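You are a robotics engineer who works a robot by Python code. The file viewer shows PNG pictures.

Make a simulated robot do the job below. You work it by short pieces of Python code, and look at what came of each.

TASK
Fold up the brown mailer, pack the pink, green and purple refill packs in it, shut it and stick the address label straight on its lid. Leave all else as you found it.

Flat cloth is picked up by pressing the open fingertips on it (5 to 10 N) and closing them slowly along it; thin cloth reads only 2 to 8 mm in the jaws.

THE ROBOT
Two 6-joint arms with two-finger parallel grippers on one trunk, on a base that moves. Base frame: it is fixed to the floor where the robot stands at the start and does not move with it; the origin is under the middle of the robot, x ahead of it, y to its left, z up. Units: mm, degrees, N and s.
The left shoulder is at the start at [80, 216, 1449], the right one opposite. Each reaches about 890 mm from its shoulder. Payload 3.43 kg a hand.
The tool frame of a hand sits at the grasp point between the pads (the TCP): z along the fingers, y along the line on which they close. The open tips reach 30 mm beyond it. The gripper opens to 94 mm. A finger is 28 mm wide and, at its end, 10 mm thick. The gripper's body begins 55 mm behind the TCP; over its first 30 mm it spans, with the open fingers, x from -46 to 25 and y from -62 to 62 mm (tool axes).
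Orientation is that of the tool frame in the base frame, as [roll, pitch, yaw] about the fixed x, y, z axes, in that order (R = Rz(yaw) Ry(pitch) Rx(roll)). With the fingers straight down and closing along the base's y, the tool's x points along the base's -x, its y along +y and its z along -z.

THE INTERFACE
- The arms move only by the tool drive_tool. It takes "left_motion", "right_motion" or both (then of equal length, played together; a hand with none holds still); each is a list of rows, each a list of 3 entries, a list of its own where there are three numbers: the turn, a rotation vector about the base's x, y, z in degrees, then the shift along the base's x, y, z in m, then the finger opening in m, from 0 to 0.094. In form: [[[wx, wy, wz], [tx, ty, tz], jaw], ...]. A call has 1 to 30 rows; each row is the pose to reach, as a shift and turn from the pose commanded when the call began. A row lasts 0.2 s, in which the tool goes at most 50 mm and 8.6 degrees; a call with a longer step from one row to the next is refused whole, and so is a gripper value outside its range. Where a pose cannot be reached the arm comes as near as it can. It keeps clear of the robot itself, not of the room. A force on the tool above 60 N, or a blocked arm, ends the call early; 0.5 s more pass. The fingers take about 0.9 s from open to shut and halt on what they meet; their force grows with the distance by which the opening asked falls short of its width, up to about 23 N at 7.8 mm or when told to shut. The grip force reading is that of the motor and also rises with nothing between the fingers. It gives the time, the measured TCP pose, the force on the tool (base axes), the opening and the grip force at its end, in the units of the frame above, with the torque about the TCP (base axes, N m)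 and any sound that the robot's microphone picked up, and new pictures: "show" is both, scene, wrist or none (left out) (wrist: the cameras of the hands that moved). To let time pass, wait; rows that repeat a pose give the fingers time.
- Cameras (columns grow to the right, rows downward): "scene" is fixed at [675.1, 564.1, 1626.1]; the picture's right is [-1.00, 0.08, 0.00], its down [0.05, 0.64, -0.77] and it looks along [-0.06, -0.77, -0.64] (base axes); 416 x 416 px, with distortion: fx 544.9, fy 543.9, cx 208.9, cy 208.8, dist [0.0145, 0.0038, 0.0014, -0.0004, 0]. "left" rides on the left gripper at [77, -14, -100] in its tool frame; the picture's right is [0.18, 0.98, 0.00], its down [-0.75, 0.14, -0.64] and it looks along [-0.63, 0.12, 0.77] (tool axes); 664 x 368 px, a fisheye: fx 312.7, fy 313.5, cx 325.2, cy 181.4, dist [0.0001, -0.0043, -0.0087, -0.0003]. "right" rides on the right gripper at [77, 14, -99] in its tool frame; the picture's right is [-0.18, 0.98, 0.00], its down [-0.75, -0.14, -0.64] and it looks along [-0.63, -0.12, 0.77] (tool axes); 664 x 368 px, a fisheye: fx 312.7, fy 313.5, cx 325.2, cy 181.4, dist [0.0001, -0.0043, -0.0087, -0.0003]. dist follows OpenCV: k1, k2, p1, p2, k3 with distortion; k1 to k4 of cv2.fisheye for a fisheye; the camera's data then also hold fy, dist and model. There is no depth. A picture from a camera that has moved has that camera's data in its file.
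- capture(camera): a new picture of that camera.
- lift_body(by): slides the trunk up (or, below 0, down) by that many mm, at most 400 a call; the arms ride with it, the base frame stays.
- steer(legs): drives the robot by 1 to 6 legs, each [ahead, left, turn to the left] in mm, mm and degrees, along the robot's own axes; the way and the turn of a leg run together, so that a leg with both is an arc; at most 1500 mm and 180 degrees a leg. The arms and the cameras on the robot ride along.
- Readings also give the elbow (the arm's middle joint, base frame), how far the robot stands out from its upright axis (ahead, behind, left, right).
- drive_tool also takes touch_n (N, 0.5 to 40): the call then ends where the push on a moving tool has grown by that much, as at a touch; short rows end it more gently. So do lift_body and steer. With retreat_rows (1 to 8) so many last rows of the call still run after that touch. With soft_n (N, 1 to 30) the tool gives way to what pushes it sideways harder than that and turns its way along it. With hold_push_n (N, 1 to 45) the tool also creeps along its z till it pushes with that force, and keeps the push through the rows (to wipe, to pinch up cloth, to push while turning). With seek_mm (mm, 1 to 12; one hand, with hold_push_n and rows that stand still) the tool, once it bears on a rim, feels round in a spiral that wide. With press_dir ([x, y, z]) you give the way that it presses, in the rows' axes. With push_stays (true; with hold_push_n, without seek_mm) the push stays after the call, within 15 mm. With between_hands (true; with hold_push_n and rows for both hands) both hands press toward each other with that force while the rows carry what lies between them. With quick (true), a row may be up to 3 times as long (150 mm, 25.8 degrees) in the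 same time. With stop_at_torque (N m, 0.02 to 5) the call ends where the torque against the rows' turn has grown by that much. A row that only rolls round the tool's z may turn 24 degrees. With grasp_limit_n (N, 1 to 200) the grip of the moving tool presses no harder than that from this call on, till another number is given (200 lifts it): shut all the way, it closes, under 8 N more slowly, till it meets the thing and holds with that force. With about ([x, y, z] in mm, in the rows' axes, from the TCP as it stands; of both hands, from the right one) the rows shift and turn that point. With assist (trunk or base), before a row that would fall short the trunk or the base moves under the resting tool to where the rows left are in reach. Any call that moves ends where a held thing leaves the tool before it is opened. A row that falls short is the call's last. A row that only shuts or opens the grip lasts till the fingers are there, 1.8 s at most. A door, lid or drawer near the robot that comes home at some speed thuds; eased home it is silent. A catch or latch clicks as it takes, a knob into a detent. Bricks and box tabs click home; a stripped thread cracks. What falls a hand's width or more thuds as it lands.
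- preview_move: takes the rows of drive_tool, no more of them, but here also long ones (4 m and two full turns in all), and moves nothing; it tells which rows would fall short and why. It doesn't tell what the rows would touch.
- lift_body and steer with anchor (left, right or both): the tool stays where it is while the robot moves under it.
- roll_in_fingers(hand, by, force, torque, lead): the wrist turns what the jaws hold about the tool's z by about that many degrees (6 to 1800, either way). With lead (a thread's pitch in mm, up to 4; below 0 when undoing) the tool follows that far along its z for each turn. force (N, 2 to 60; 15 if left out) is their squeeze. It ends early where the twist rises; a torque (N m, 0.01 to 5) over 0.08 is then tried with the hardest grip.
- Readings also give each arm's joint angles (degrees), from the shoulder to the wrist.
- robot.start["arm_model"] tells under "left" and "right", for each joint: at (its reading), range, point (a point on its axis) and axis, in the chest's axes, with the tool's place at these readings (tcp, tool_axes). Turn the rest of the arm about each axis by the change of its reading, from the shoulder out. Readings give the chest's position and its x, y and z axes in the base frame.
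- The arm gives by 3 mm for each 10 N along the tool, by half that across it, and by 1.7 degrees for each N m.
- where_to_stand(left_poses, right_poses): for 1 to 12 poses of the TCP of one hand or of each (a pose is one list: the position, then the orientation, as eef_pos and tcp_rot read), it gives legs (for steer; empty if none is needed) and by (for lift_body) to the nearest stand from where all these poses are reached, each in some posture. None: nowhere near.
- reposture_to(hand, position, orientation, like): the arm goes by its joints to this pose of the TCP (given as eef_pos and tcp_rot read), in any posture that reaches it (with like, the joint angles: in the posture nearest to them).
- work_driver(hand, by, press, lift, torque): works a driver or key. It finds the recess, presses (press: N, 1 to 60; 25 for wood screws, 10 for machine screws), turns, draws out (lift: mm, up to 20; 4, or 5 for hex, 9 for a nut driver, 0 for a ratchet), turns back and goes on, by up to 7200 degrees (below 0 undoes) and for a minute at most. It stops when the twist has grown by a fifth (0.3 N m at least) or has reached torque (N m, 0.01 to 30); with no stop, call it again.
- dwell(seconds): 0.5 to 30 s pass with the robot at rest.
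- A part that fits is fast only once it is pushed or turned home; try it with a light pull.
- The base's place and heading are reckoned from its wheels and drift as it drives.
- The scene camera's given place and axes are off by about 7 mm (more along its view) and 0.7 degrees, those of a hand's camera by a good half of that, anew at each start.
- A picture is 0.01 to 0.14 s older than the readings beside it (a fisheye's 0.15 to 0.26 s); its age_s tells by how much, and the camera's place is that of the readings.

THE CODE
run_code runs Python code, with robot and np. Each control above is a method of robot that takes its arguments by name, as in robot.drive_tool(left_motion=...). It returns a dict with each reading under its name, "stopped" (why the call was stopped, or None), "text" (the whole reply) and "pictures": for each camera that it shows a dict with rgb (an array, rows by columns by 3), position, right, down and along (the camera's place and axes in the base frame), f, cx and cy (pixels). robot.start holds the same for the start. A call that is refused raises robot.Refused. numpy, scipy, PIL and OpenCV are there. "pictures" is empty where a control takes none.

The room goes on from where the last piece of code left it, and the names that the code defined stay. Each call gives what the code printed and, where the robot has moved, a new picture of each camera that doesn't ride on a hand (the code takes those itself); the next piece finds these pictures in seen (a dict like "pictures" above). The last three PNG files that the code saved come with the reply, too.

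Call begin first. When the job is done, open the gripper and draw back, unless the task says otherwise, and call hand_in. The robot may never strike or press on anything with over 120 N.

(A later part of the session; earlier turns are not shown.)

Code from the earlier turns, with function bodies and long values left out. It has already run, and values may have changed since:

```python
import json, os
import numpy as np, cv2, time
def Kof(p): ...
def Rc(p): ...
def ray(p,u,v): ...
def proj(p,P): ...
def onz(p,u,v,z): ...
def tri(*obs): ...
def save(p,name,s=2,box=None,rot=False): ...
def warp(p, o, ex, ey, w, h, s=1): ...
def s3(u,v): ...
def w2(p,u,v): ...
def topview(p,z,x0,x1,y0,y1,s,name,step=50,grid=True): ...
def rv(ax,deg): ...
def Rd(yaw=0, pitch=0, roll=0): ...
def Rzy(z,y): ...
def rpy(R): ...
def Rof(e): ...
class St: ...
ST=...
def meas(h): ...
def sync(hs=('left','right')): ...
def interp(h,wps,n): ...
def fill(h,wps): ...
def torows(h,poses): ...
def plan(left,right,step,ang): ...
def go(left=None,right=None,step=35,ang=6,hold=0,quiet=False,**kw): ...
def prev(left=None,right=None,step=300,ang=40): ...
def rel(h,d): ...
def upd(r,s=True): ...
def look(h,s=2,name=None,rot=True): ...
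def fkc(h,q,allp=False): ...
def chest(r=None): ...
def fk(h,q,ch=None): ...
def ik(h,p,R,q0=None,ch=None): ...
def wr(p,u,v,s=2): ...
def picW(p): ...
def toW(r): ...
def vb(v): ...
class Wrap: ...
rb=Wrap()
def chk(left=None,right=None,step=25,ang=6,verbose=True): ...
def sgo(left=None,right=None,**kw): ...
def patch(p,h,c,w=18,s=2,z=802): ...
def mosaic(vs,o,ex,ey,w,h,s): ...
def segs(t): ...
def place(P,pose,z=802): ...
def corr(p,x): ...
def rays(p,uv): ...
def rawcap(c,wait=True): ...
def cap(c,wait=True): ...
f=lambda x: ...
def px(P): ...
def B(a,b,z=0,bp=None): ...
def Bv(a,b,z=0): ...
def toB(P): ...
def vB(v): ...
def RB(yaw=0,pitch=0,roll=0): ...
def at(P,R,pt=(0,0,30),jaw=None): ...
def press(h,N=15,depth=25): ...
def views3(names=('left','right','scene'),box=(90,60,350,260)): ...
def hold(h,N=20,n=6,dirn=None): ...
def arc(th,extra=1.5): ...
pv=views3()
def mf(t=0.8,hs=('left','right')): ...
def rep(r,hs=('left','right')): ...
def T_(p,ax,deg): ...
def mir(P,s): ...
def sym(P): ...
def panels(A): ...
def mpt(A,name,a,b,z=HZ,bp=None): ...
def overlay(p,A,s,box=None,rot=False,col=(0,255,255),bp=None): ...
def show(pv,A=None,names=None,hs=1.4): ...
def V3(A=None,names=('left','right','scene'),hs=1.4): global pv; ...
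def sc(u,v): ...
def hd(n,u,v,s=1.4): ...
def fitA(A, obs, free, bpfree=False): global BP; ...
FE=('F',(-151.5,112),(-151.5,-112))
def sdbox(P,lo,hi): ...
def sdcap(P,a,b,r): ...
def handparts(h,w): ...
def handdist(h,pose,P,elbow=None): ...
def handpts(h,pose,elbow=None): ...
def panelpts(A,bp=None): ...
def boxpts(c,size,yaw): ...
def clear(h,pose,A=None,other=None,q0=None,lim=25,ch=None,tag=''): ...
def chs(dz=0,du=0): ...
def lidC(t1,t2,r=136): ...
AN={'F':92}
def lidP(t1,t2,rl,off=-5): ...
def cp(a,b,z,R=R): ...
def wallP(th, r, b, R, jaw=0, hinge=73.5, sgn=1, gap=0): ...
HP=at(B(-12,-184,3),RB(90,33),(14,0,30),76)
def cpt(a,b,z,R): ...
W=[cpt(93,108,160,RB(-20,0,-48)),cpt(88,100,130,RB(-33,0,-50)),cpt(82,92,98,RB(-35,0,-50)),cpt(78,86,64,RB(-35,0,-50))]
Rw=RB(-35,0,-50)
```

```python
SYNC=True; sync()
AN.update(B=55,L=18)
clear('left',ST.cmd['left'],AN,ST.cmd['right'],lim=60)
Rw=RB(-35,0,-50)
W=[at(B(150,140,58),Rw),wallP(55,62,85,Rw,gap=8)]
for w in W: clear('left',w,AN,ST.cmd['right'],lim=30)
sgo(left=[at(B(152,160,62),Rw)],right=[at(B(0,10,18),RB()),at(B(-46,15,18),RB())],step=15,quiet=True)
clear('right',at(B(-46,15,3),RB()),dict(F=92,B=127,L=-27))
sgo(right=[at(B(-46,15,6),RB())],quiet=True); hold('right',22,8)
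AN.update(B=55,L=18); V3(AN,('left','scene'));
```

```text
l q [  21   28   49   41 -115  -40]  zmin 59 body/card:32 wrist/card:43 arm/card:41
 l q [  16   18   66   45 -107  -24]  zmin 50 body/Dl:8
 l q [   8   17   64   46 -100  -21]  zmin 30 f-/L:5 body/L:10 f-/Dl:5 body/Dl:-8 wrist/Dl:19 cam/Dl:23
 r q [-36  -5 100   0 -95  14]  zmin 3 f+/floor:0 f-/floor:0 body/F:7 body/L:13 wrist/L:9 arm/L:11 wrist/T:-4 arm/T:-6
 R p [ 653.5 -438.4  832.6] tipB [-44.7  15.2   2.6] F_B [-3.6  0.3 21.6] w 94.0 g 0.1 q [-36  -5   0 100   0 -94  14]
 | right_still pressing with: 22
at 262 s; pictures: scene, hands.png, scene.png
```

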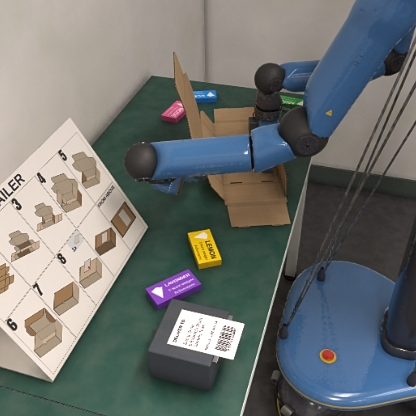

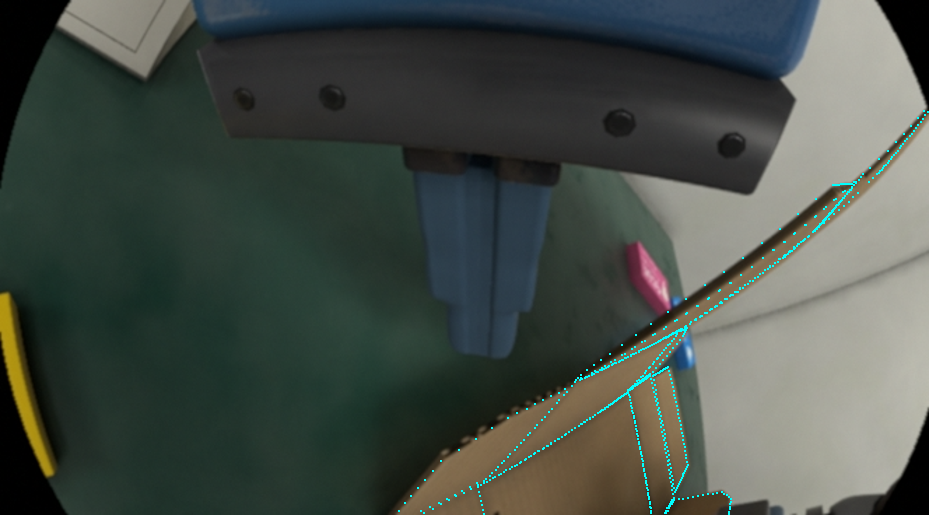

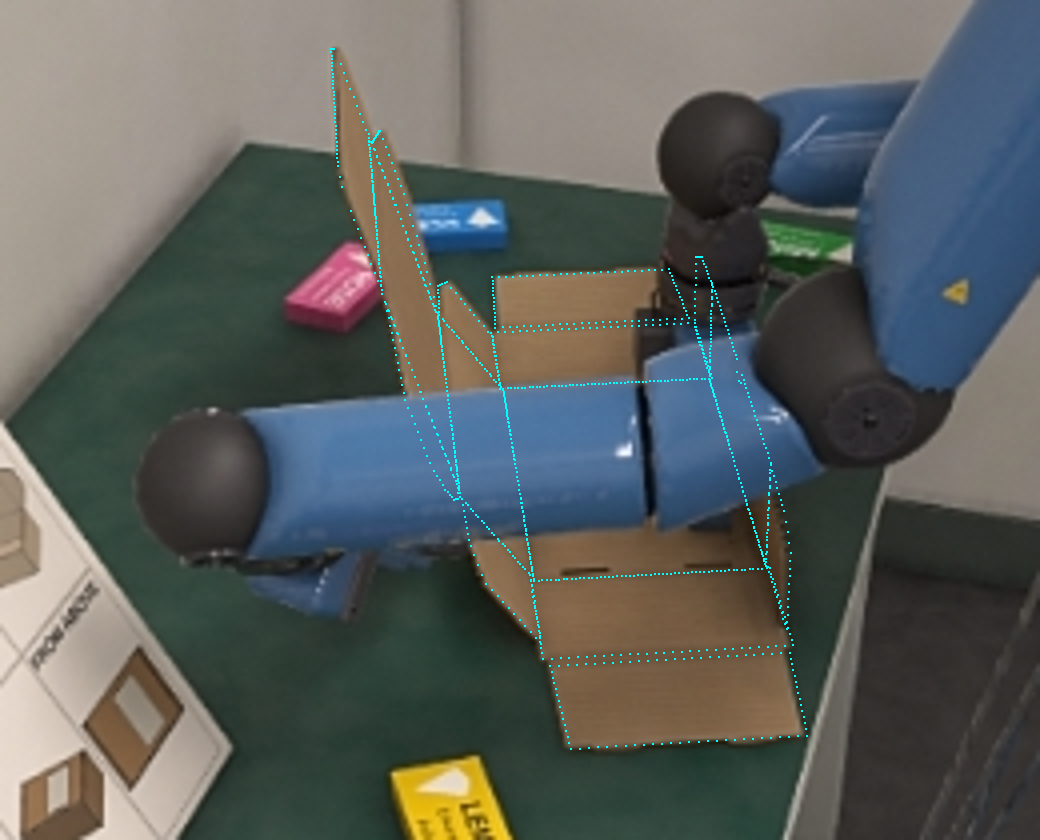

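```python
SYNC=False
Rw2=RB(-35,0,-55)
W=[(wallP(55,66,112,Rw2,gap=6),55,18),(wallP(62,66,105,Rw2),62,18),(wallP(75,65,92,Rw2),75,18),(wallP(90,64,85,Rw2),90,15),(wallP(103,64,85,Rw2),103,0),(wallP(115,64,85,Rw2),115,-13),(wallP(127,64,85,Rw2),127,-27)]
for w,b_,l_ in W: clear('left',w,dict(F=92,B=b_,L=l_),ST.cmd['right'],lim=15)
sync(['left'])
go(left=[w[0] for w in W[:4]],step=6,ang=3,quiet=True); mf()
go(left=[w[0] for w in W[4:6]],step=4,ang=3,quiet=True); mf()
AN.update(B=115,L=-13); V3(AN,('left','scene'));
```

```text
l q [  13   17   61   49 -104  -25]  zmin 34 f-/B:5 f-/Bl:5 body/Dl:-4
 l q [  12   15   66   50 -105  -22]  zmin 44 f+/B:5 f-/B:-0 f+/Bl:5 f-/Bl:-1 f-/Dl:4 body/Dl:-1
 l q [  10   13   71   51 -105  -19]  zmin 52 f+/B:5 f-/B:-0 f-/L:3 f-/Dl:4
 l q [   9   10   76   52 -105  -17]  zmin 57 f+/B:2 f-/B:0 f-/L:3
 l q [   8    7   79   52 -105  -15]  zmin 59 f+/B:1 f-/B:-0 f-/L:1
 l q [   7    5   82   52 -105  -15]  zmin 56 f+/B:-1 f-/B:-0 f-/L:1
 l q [   7    3   83   52 -104  -15]  zmin 52 f+/B:0 f-/B:2 f-/L:3
  L tipB [90.2 83.3 67.2] F_B [ 2.27  1.89 -1.47] w 0.3
  R tipB [-44.5  15.2   2.6] F_B [-3.94  0.01 20.45] w 94.0
  L tipB [60.6 84.5 67.5] F_B [ 5.39 -0.01  2.11] w 0.3
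  R tipB [-44.5  15.2   2.6] F_B [-3.35  0.19 21.29] w 94.0
at 271 s; pictures: scene, hands.png, scene.png
```

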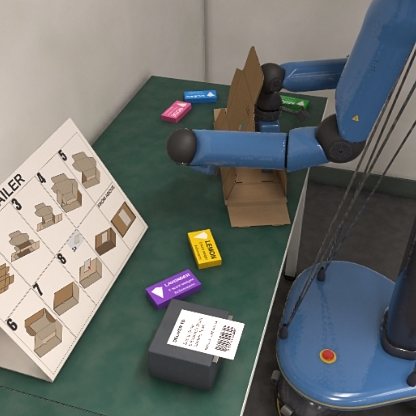

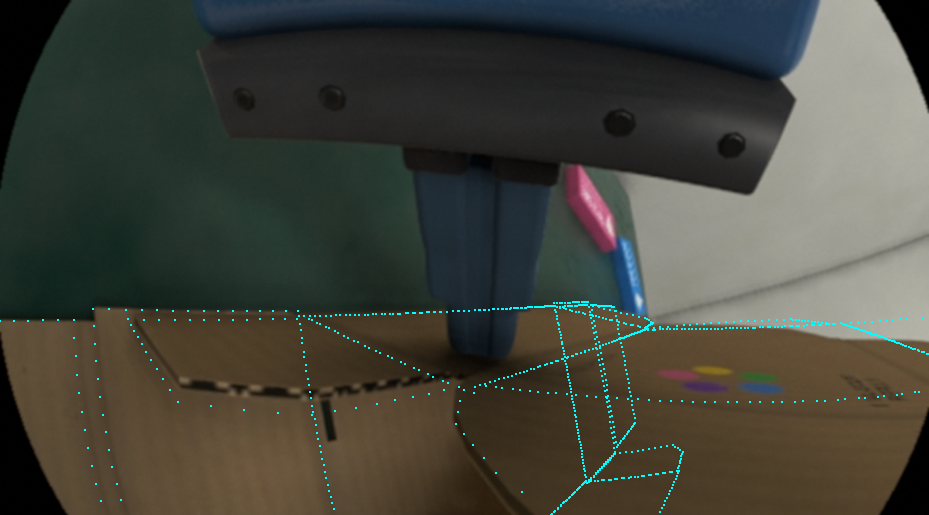

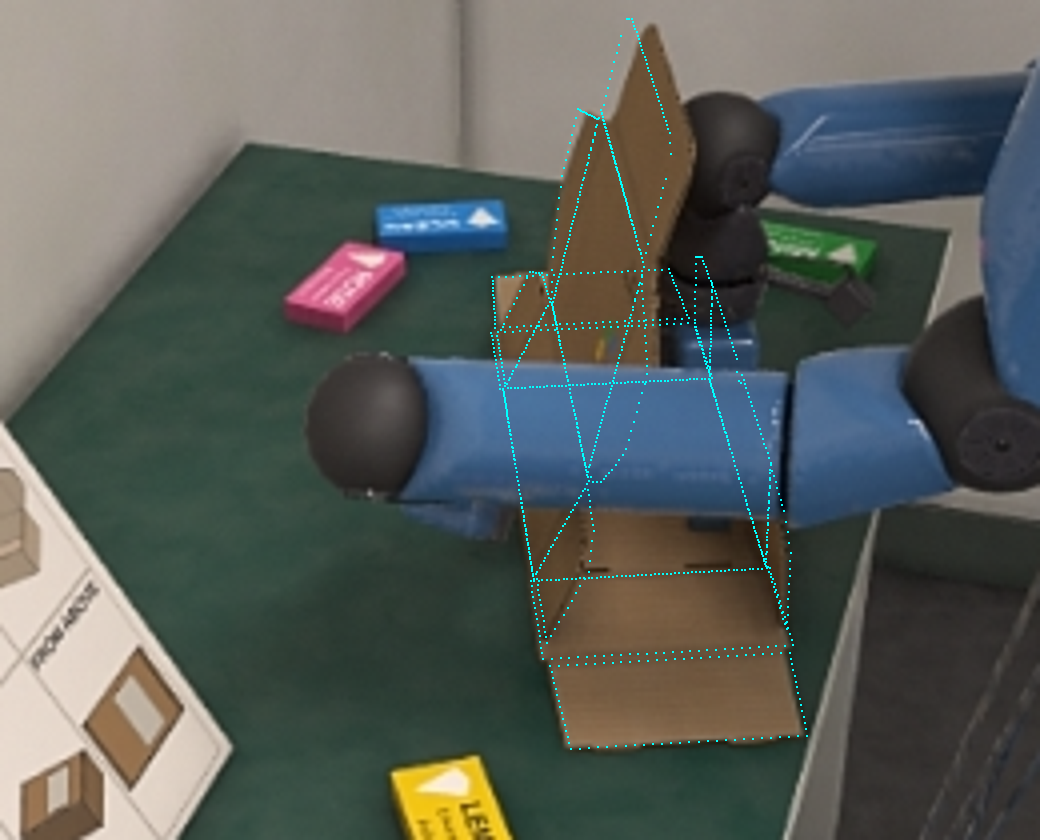

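```python
go(left=[wallP(122,60,85,Rw2),wallP(130,58,85,Rw2)],step=3,ang=3,quiet=True); mf(1.5)
AN.update(B=126,L=-22); V3(AN,('left','scene')); os.rename('scene.png','scene0.png'); pv0=pv
go(left=[wallP(110,60,85,Rw2),wallP(90,60,88,Rw2),wallP(80,60,100,Rw2,gap=8),at(B(115,170,65),Rw2)],step=6,ang=3,quiet=True); mf()
AN.update(B=90,L=0); V3(AN,('left','scene'));
```

```text
L tipB [51.6 83.5 58. ] F_B [5.75 1.05 7.44] w 0.3
  R tipB [-44.6  15.2   2.6] F_B [-2.78  0.07 20.92] w 94.0
  L tipB [116.2 168.3  66.9] F_B [-0.03  0.34  0.23] w 0.3
  R tipB [-44.5  15.2   2.6] F_B [-3.14  0.31 20.54] w 94.0
at 282 s; pictures: scene, scene0.png, hands.png, scene.png
```

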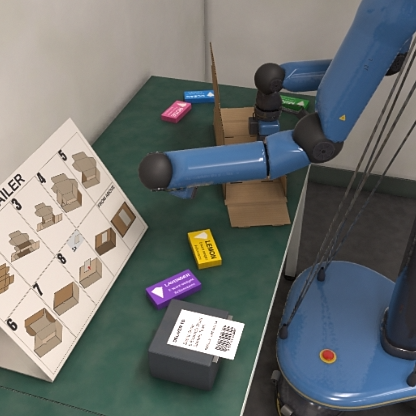

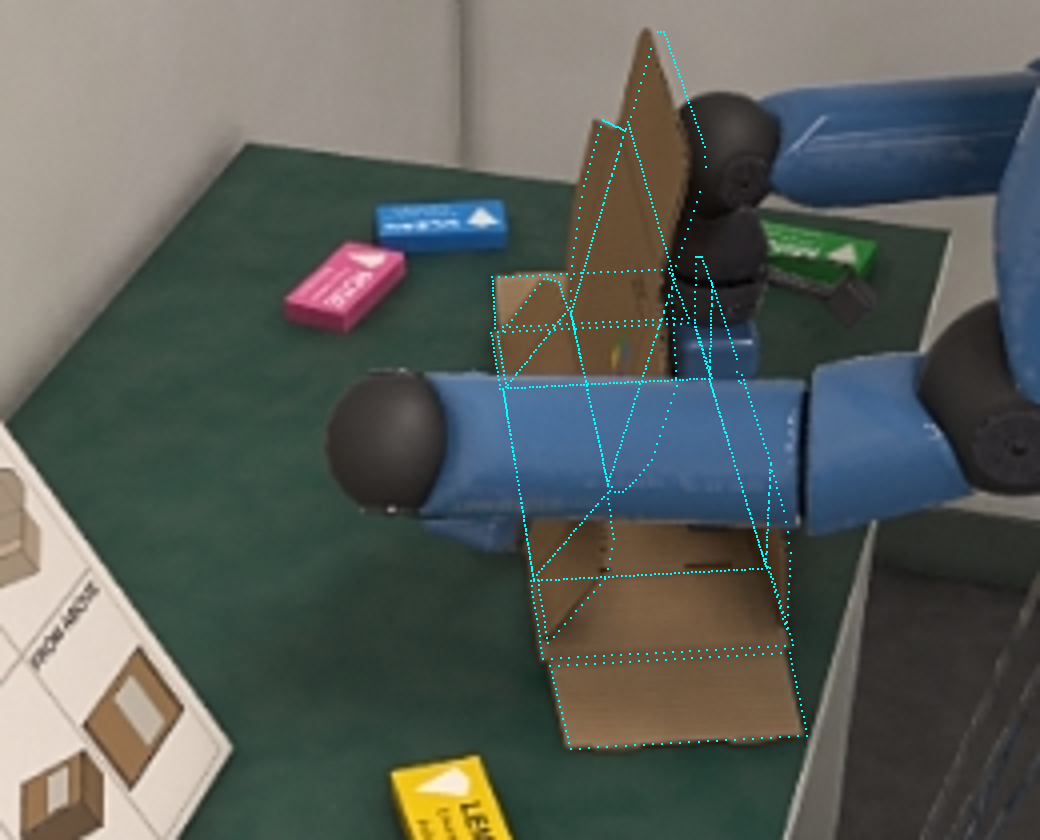

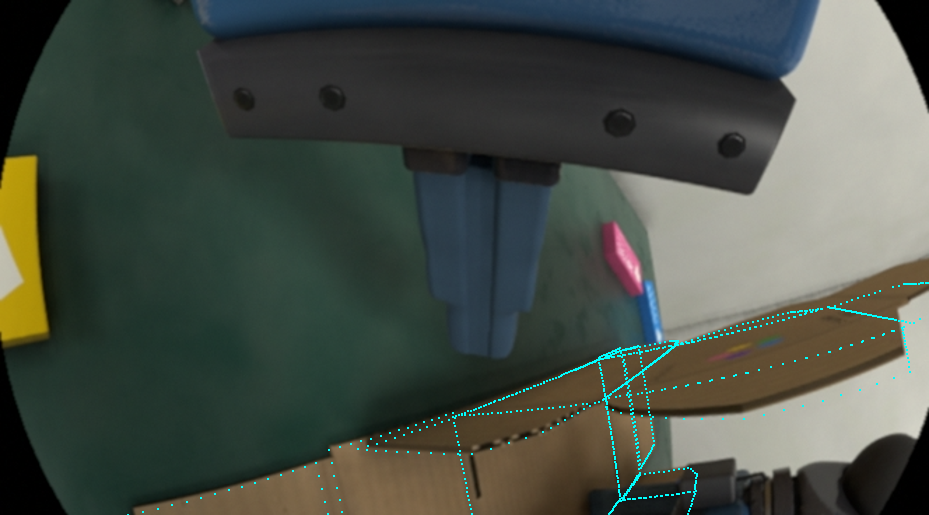

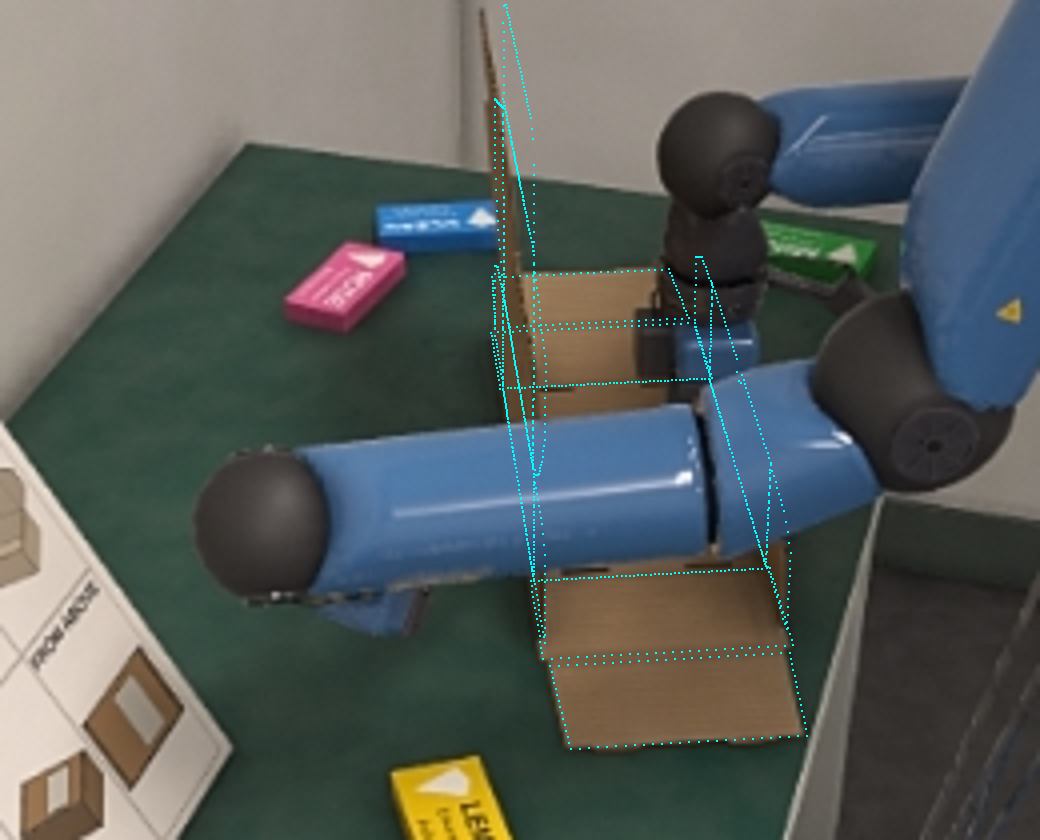

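```python
SYNC=True; sync()
AN.update(B=89.5,L=-2,T=-4)
sgo(left=[at(B(110,215,60),RB(-10,0,-45))],right=[at(B(-44,15,18),RB()),at(B(-5,-48,18),RB()),at(B(-5,-48,6),RB())],step=15,quiet=True); hold('right',20,8)
def earP(side,end,phi,r,z,R,gap=0):
    # side +1 left; end +1 back, -1 front
    t=np.radians(phi); d=Bv(-end*np.sin(t),side*np.cos(t)); n=Bv(-end*np.cos(t),-side*np.sin(t))
    C=B(end*73.5,side*112.5,z)+d*r-n*(1.5+gap)
    cs=np.array([(x,y,30) for x in (-13,13) for y in (-9,9)]); tip=R@np.array([0,0,30]); off=max(cs@R.T@n)-tip@n
    return (C-n*off-tip,R,0)
def earpath(side,end,phis,Rf,r=50,z=32): return [(earP(side,end,p,r,z,Rf(p),8 if i==0 else 0),p) for i,p in enumerate(phis)]
WB=earpath(1,1,[0,15,30,45,60,75,90,105,120,128],lambda p:RB(-10+p*0.2,0,-45))
for w,p in WB: clear('left',w,dict(AN,Bl=p),ST.cmd['right'],lim=15,tag=str(p))
WF=earpath(1,-1,[0,15,30,45,60,75,90,105,120,128],lambda p:RB(-90+p*0.3,25))
for w,p in WF: clear('left',w,dict(AN,Bl=92,Fl=p),ST.cmd['right'],lim=15,tag=str(p))
```

```text
R p [ 714.1 -482.3  832.6] tipB [ -5.3 -48.2   2.6] F_B [-2.7 -1.3 19.9] w 93.6 g 0.1 q [-24   0   0  94   0 -94   2]
 | right_still pressing with: 20
0 l q [ 20  -4  91  45 -94  -7]  zmin 25 
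15 l q [ 20  -9  96  45 -92  -6]  zmin 25 f+/Bl:2 f-/Bl:-1
30 l q [ 20 -12  99  45 -90  -4]  zmin 25 f+/Bl:3 f-/Bl:0
45 l q [ 19 -16 102  45 -86  -1]  zmin 25 f+/Bl:4 f-/Bl:-0
60 l q [ 16 -19 104  45 -82   2]  zmin 25 f+/Bl:5 f-/Bl:0 body/Dl:12
75 l q [ 13 -21 106  45 -77   7]  zmin 25 f+/Bl:6 f-/Bl:0
90 l q [  8 -23 107  44 -71  12]  zmin 25 f-/Bl:0
105 l q [  3 -23 108  42 -65  18]  zmin 25 f-/Bl:0
120 l q [ -1 -23 108  40 -60  24]  zmin 25 f-/Bl:0
128 l q [ -3 -23 108  39 -58  28]  zmin 25 f-/Bl:-0
0 l q [-13 -36 123  21 -73 -59]  zmin 26 f+/Fl:4
15 l q [-10 -35 122  21 -74 -57]  zmin 26 f+/Fl:0
30 l q [-10 -34 122  20 -72 -53]  zmin 26 f+/Fl:0
45 l q [-11 -33 122  18 -71 -47]  zmin 26 f+/Fl:0 f-/Fl:5
60 l q [-13 -31 121  16 -70 -40]  zmin 26 f+/Fl:1 f-/Fl:2
75 l q [-17 -29 120  13 -69 -31]  zmin 26 f+/Fl:1 f-/Fl:0
90 l q [-20 -28 119   9 -68 -22]  zmin 26 f+/Fl:4 f-/Fl:-0
105 l q [-25 -27 118   5 -67 -12]  zmin 26 f-/Fl:-1
120 l q [-31 -25 117   1 -67  -1]  zmin 26 f-/Fl:-1
128 l q [-34 -24 117  -2 -68   5]  zmin 26 f-/Fl:-3
at 286 s; pictures: scene
```

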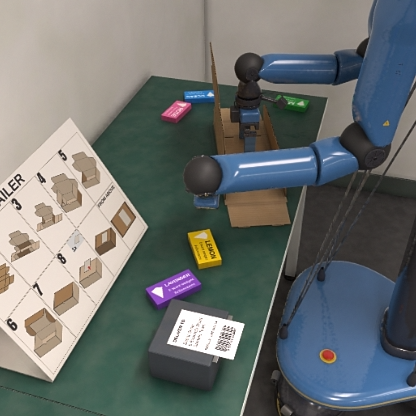

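```python
def pok(left=None,right=None):
    P=plan(left,right,45,12)
    N=len(next(iter(P.values())))
    if N>30:
        P=plan(left,right,400,60); N=len(next(iter(P.values())))
    t=rb.preview_move(**{h+'_motion':torows(h,P[h][:30]) for h in P})['text']
    if 'every row is in reach' not in t: print(t[:400]); return False
    return True
def pgo(left=None,right=None,**kw):
    if not pok(left,right): raise RuntimeError('preview short')
    r=go(left=left,right=right,**kw)
    if not ST.ok and 'touch_n' not in kw: raise RuntimeError('move fell short')
    return r
assert pok(left=[w for w,p in WB])
pgo(left=[WB[0][0]],step=15,quiet=True)
SYNC=False
pgo(left=[w for w,p in WB[1:7]],step=6,quiet=True); mf(hs=['left'])
pgo(left=[w for w,p in WB[7:]],step=5,quiet=True); mf(1.2,hs=['left'])
V3(dict(AN,Bl=128),('left',)); os.rename('hands.png','hands0.png')
pgo(left=[earP(1,1,100,50,32,RB(12,0,-45)),at(B(20,150,45),RB(10,0,-40))],step=8,quiet=True)
SYNC=True; AN['Bl']=90; V3(AN,('left','right'));
```

```text
L tipB [ 23.3 120.   33.8] F_B [-0.07  0.53  0.25] w 0.3
  L tipB [25.5 92.1 34.2] F_B [-0.17  1.66  0.49] w 0.3
at 299 s; pictures: scene, hands0.png, hands.png
```

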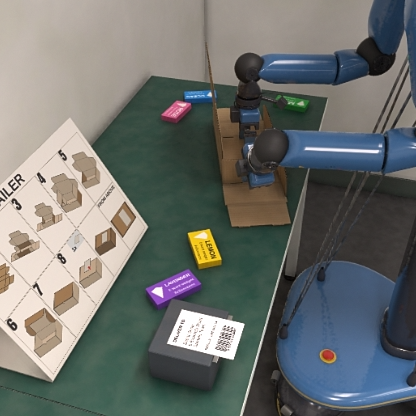

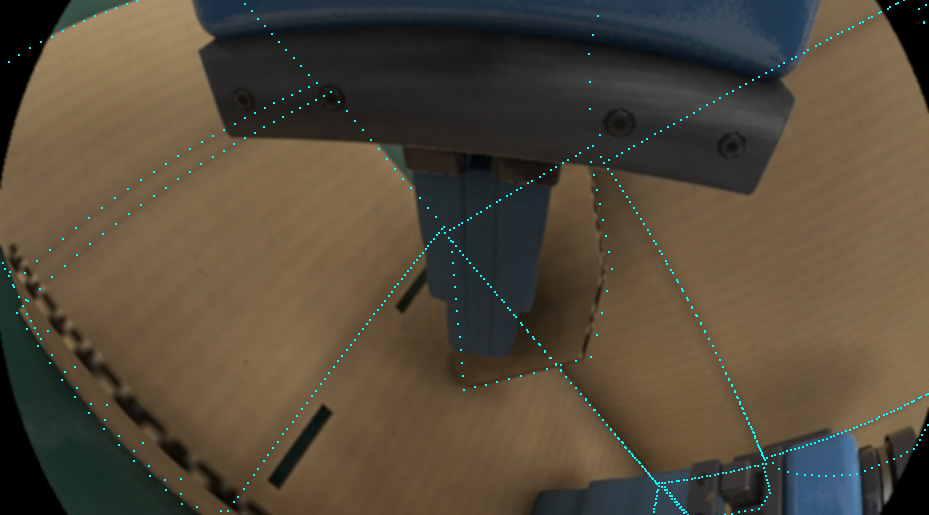

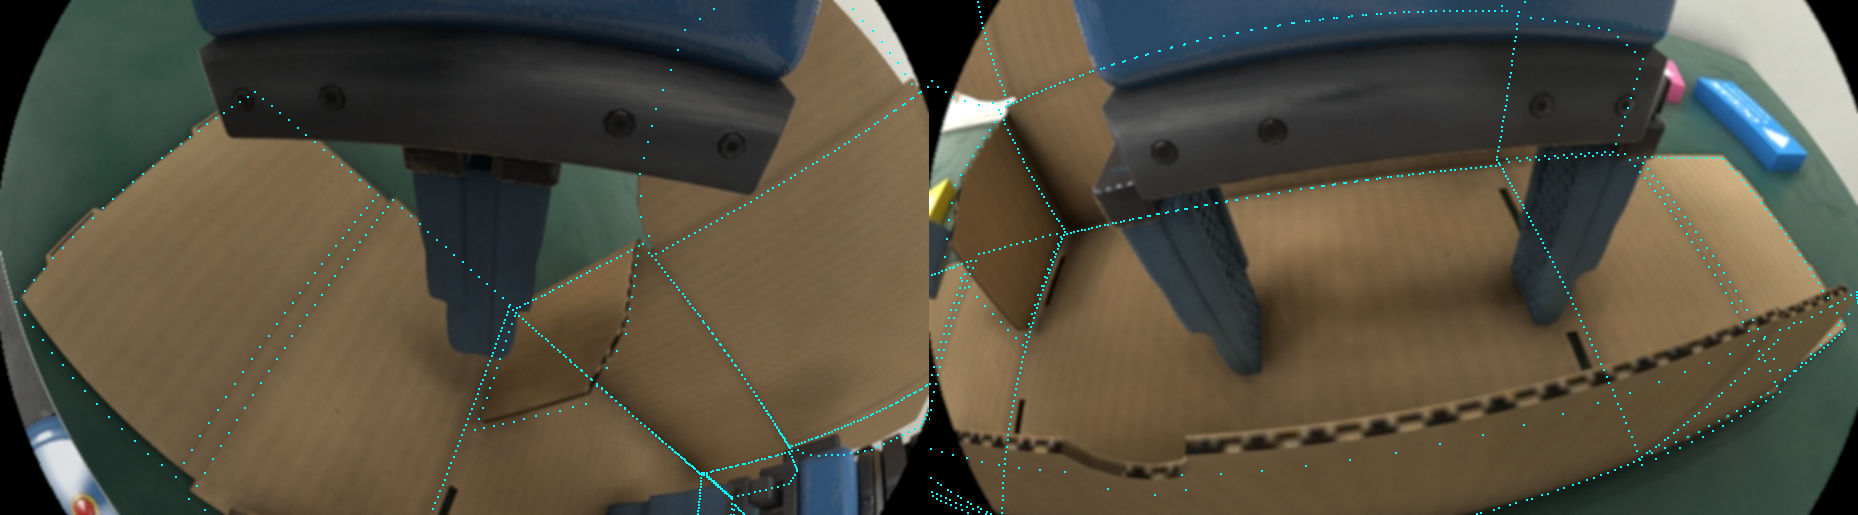

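```python
AN.update(Bl=91,F=93)
W=[at(B(10,175,100),RB(-20,0,-20)),at(B(-40,200,100),RB(-80,15)),at(B(-95,175,95),RB(-90,15)),at(B(-100,163,60),RB(-90,20))]
WF=earpath(1,-1,[0,15,30,45,60,75,90,105,118,126],lambda p:RB(-90+p*0.3,22))
for w in W: clear('left',w,AN,ST.cmd['right'],lim=15)
assert pok(left=W+[w for w,p in WF])
pgo(left=W+[WF[0][0]],step=20,quiet=True)
SYNC=False
pgo(left=[w for w,p in WF[1:7]],step=6,quiet=True); mf(hs=['left'])
pgo(left=[w for w,p in WF[7:]],step=5,quiet=True); mf(1.2,hs=['left'])
V3(dict(AN,Fl=126),('left',)); os.rename('hands.png','hands0.png')
pgo(left=[earP(1,-1,100,50,32,RB(-60,22)),at(B(-15,150,45),RB(-70,20)),at(B(0,150,90),RB(-90,10))],step=8,quiet=True)
SYNC=True; AN['Fl']=90; V3(AN,('left','right'));
```

```text
l q [   2  -15  124   21 -108    7]  zmin 97 
 l q [ -6 -30 135  12 -96 -50]  zmin 96 
 l q [-22 -34 136  11 -92 -45]  zmin 91 
 l q [-21 -36 129  15 -80 -48]  zmin 55 
 OFF left 15.4 1.5
 L p [ 609.6 -309.   860.5] tipB [-32.4 142.3  32.4] F_B [-18.3  27.7  12.8] w 0.3 g 17.3 q [-21 -28   0 120   7 -73 -20]
 | right_still pressing with: 20
Traceback (most recent call last):
  File "code48", line 9, in <module>
    pgo(left=[w for w,p in WF[1:7]],step=6,quiet=True); mf(hs=['left'])
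    ~~~^^^^^^^^^^^^^^^^^^^^^^^^^^^^^^^^^^^^^^^^^^^^^^^
  File "code47", line 13, in pgo
    if not ST.ok and 'touch_n' not in kw: raise RuntimeError('move fell short')
                                          ^^^^^^^^^^^^^^^^^^^^^^^^^^^^^^^^^^^^^
RuntimeError: move fell short
at 308 s; pictures: scene
```

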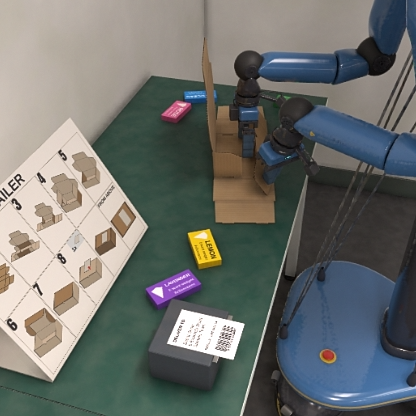

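```python
V3(None,('left','right','scene')); os.rename('hands.png','hands0.png'); pv0=pv
mf()
go(left=[(rel('left',Bv(-16,22,6)),)],step=5,quiet=True); mf()
V3(None,('left','right','scene'));
```

```text
L tipB [-34.1 141.6  32.7] F_B [-18.69  25.93  11.53] w 0.3
  R tipB [ -2.2 -47.8   7.5] F_B [  8.87 -10.89  19.72] w 91.9
 OFF left 15.1 1.6
 L p [ 598.  -304.2  865.1] tipB [-41.1 150.4  37.3] F_B [-6.6 -2.1 -0.5] w 0.3 g 16.6 q [-19 -31   0 123   9 -71 -23]
 | right_still pressing with: 20
  L tipB [-41.3 150.4  37.3] F_B [-5.33 -1.51  0.28] w 0.3
  R tipB [ -1.9 -49.7   4.1] F_B [ 7.25 -6.03 20.69] w 93.3
at 313 s; pictures: scene, hands0.png, hands.png, scene.png
```

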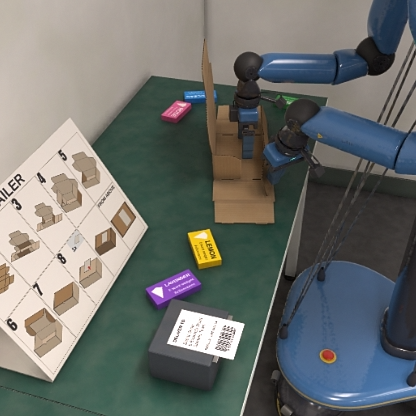

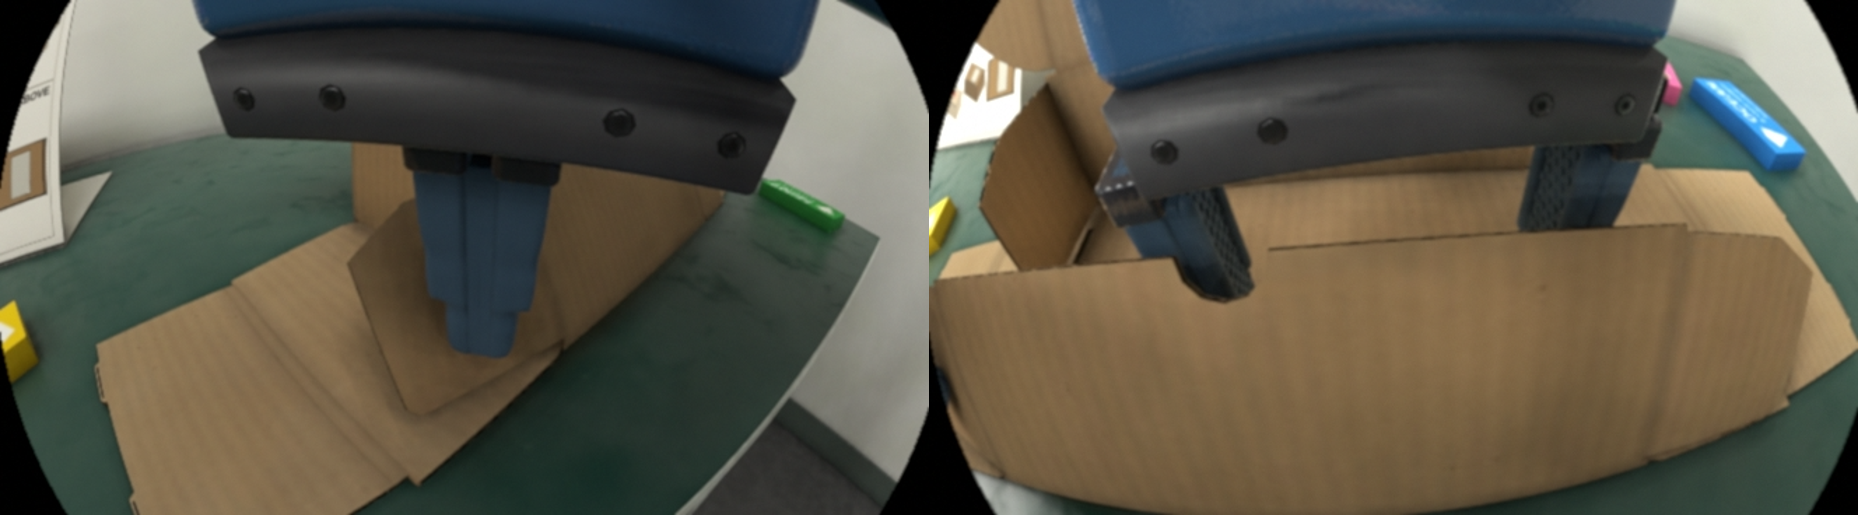

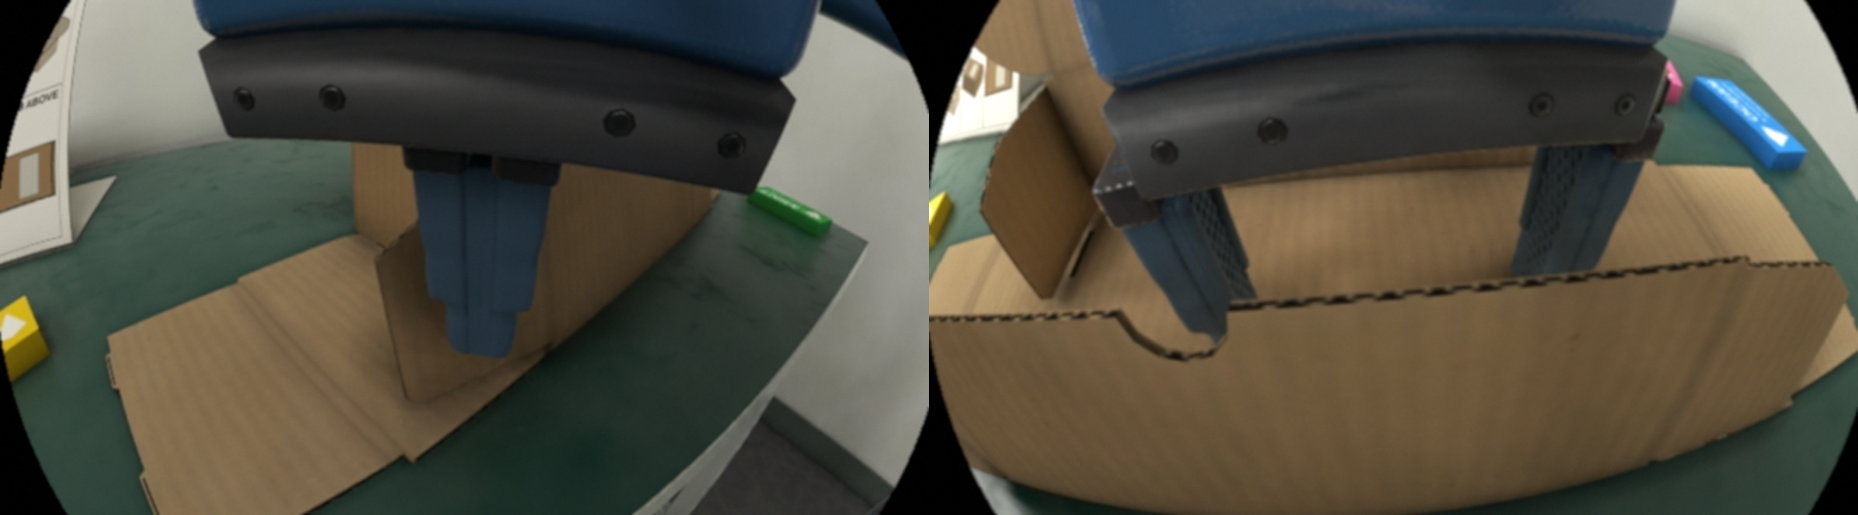

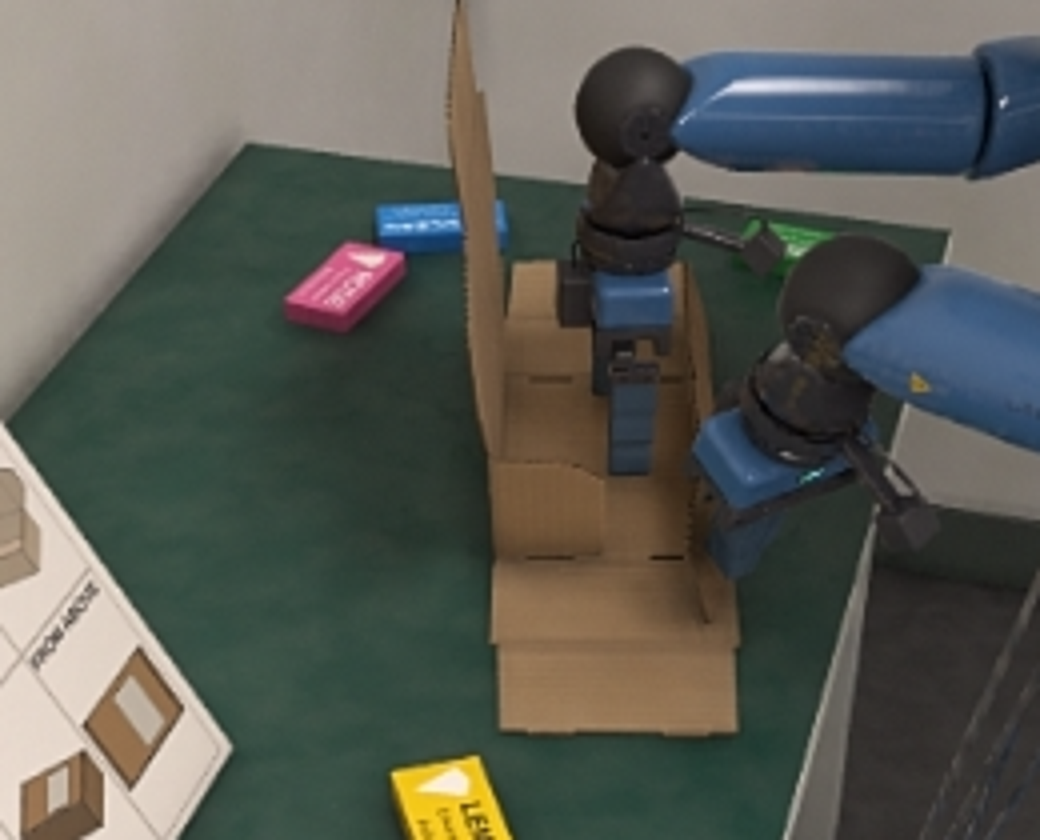

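```python
go(left=[(rel('left',Bv(-40,20,6)),)],step=6,quiet=True); sync(['left']); mf()
go(left=[(rel('left',Bv(0,0,10)),)],step=6,quiet=True); sync(['left'])
V3(None,('left','right','scene'));
```

```text
L tipB [-80.2 171.7  43.6] F_B [-0.21  0.08 -0.14] w 0.3
  R tipB [ -2.3 -50.6   2.4] F_B [ 6.25 -4.28 18.97] w 93.8
at 318 s; pictures: scene, hands.png, scene.png
```

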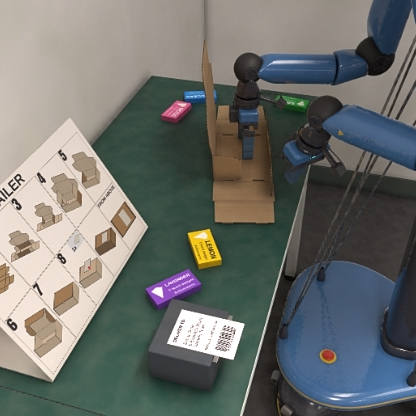

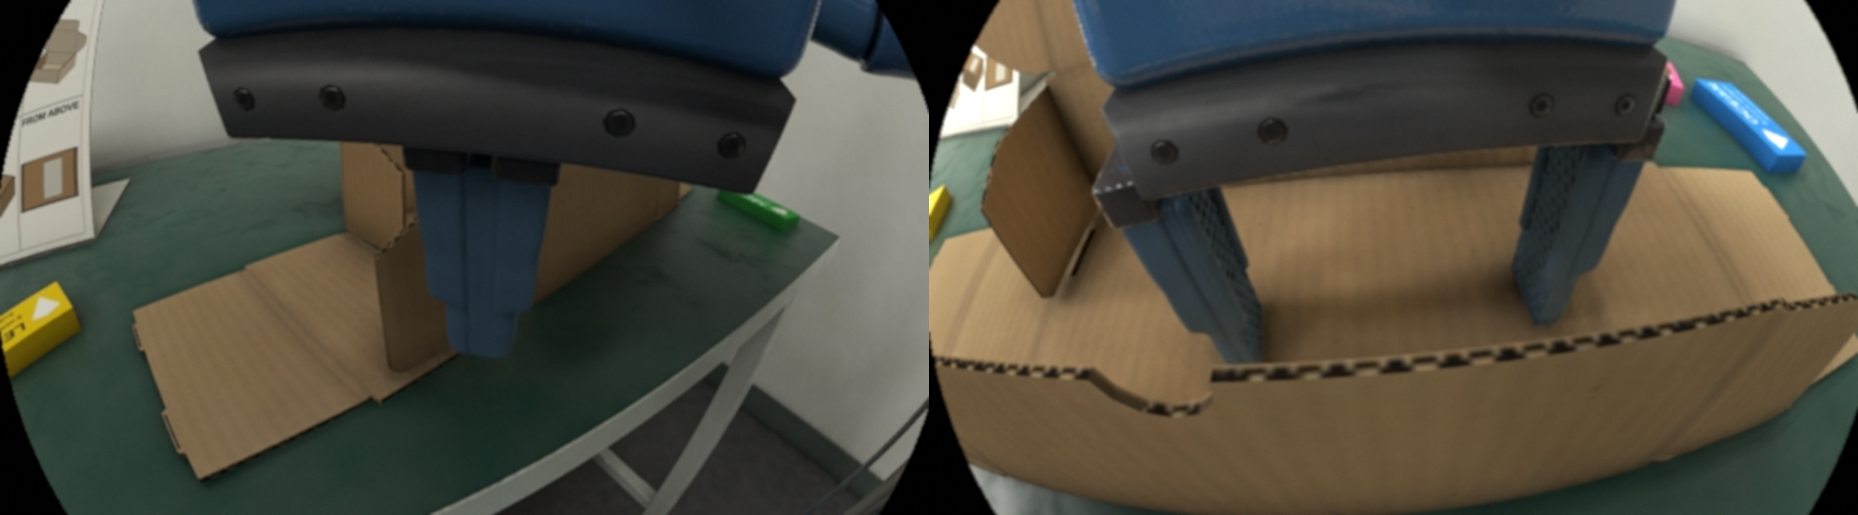

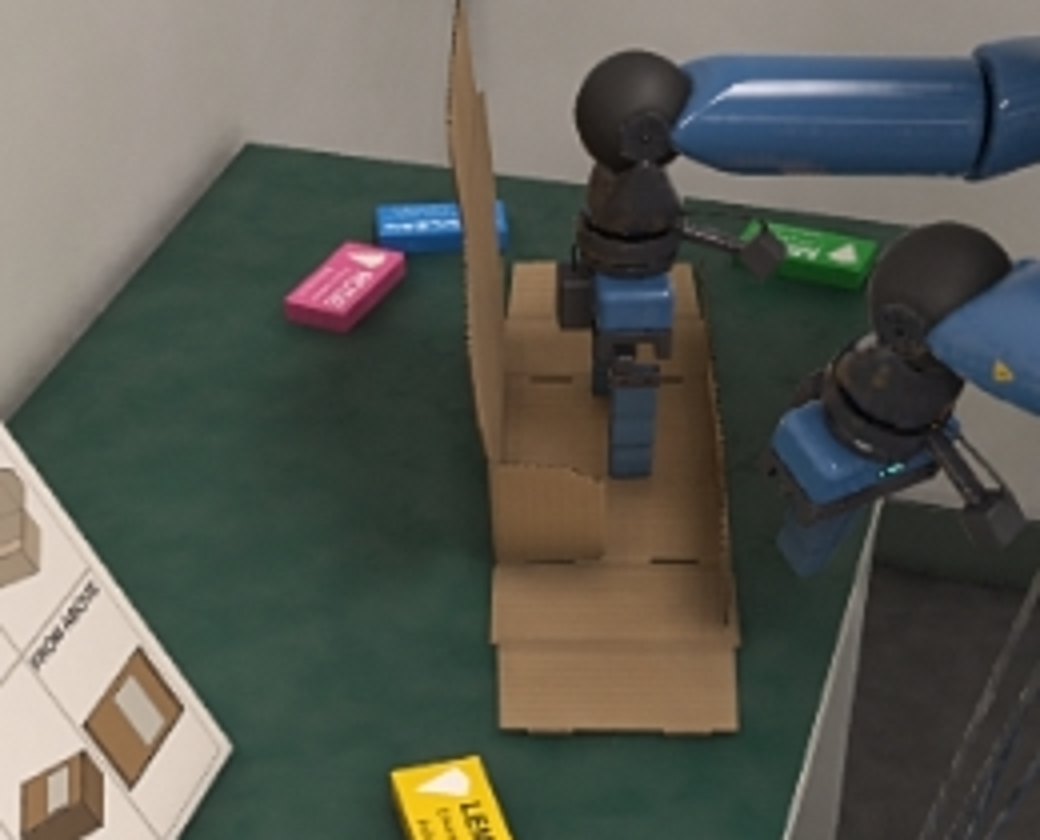

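```python
def hr(u,v): return hd('right',u-929,v)
fitA(AN,[('Il',(68,277,3),sc(499,729)),('Il',(-68,277,3),sc(738,729)),('Ir',(68,-277,3),sc(513,263)),('floor',(39,-109.3,3),sc(551,379)),('floor',(-39,109.3,3),sc(673,561)),
 ('Il',(68,277,3),hd('left',134,311)),('Il',(-68,277,3),hd('left',201,475)),('Ir',(68,-277,3),hr(1751,171)),
 FE+(hr(1400,365),),FE+(hr(1000,366),),('F',(-151.5,-112.5),hr(1780,302)),('Fl',(-134,182.5),hd('left',378,256)),('Bl',(134,182.5),hr(984,207)),('Bl',(134,182.5),sc(604,482))],['F','Fl','Bl'],True)
show(pv,AN)
```

```text
{'F': 95.2, 'Fl': 0.7, 'Bl': 93.1} [ 716.5 -440.1   16.2] res [-0.5  0.4 -0.8  0.9 -0.5  0.5 -0.7 -0.  -0.4 -0.2  2.4 -0.5  4.8 -1.9  0.5 -1.1  1.4 -0.2 -5.7  1.5 -0.2  0.5 -0.8 -2.7  0.4 -0.3]
at 318 s; pictures: hands.png, scene.png
```

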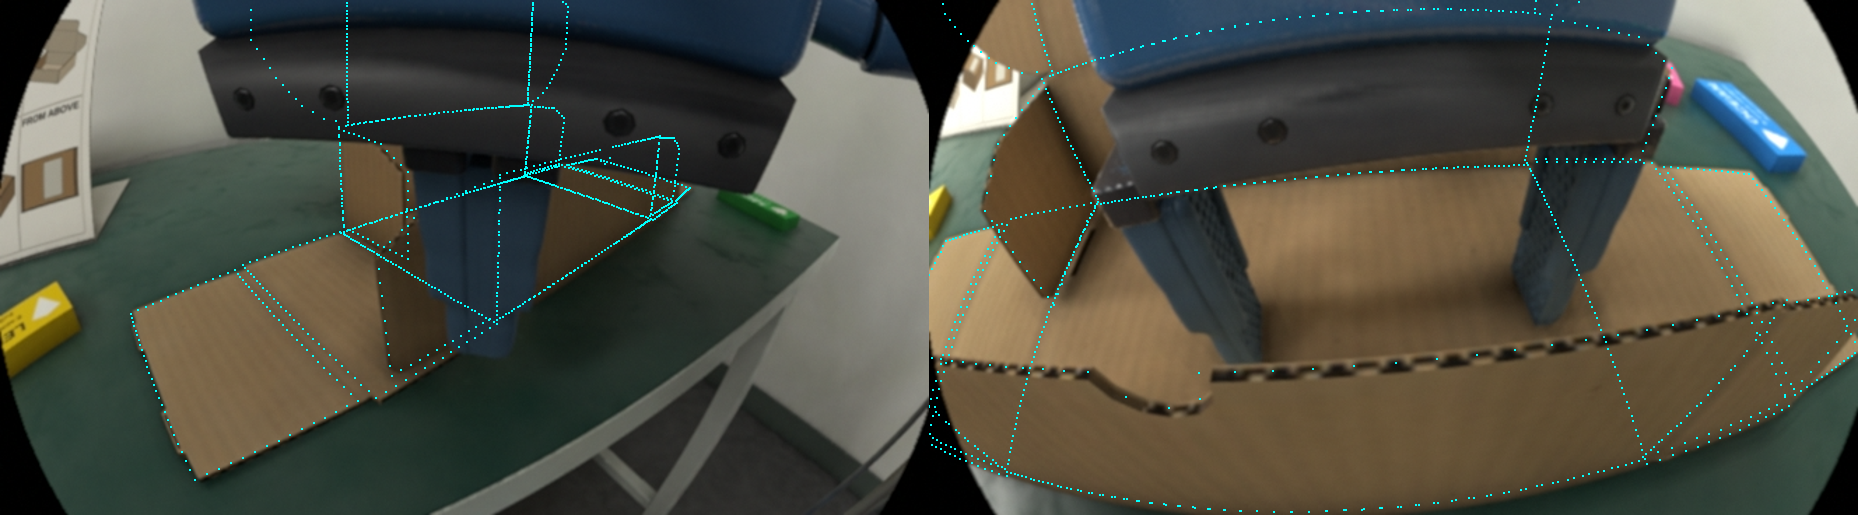

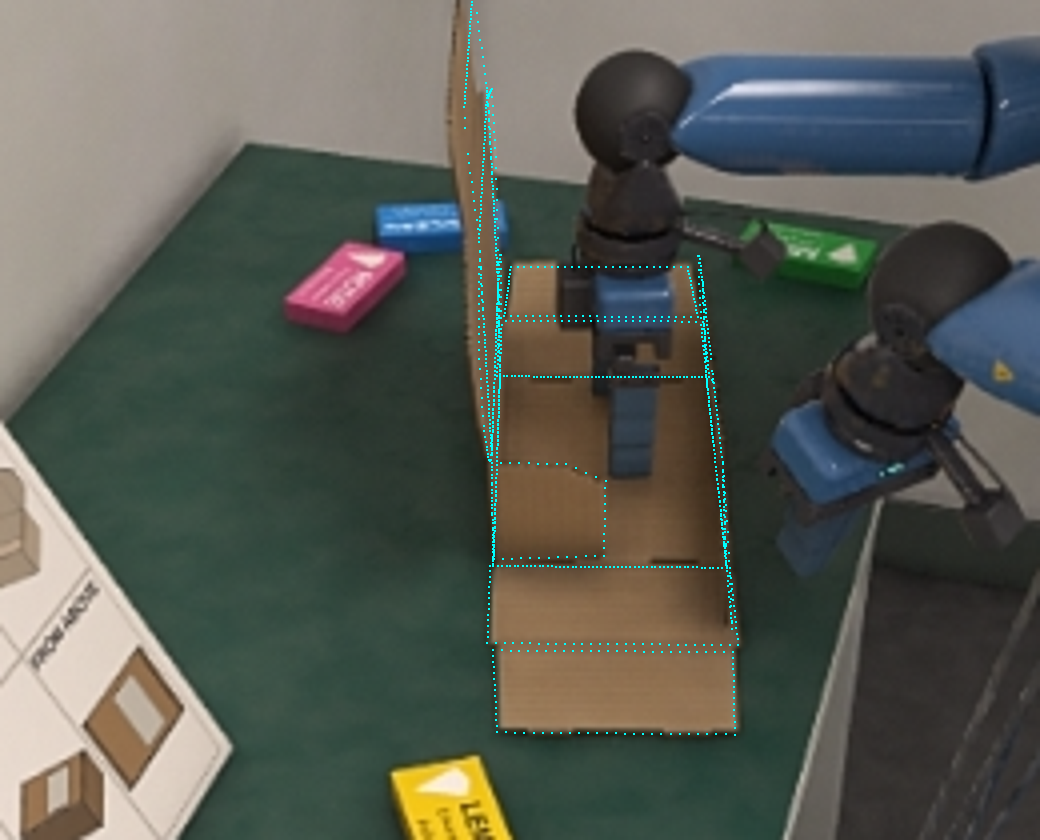

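```python
AN.update(L=-4)
sync(); SYNC=True
go(right=[(rel('right',[0,0,14]),)],step=5,quiet=True); sync(['right'])
pgo(right=[at(B(-5,-35,18),RB()),at(B(-49,-35,18),RB()),at(B(-49,-35,6),RB())],step=12,quiet=True); hold('right',15,6)
SYNC=False
p,R=meas('right'); e=p+R@np.array([14,0,30]); print(toB(e))
go(right=[at(e-[0,0,3],RB(0,7.5),(14,0,30))],ang=2,quiet=True); hold('right',20,6)
SYNC=True
V3(dict(AN,F=88),('left','right'));
```

```text
R p [ 679.2 -487.4  833.7] tipB [-49.1 -35.    3.7] F_B [-3.  -1.4 11.8] w 93.8 g 0.0 q [-26  -5   0 100   0 -95  10]
 | right_still pressing with: 15
[-63.08 -35.02   3.7 ]
 R p [ 675.1 -488.   833.8] tipB [-49.1 -34.4   4.1] F_B [-0.5 -3.5 20.2] w 93.9 g 0.1 q [-27 -10   0 104  -2 -87  11]
 | right_still pressing with: 20
at 325 s; pictures: scene, hands.png
```

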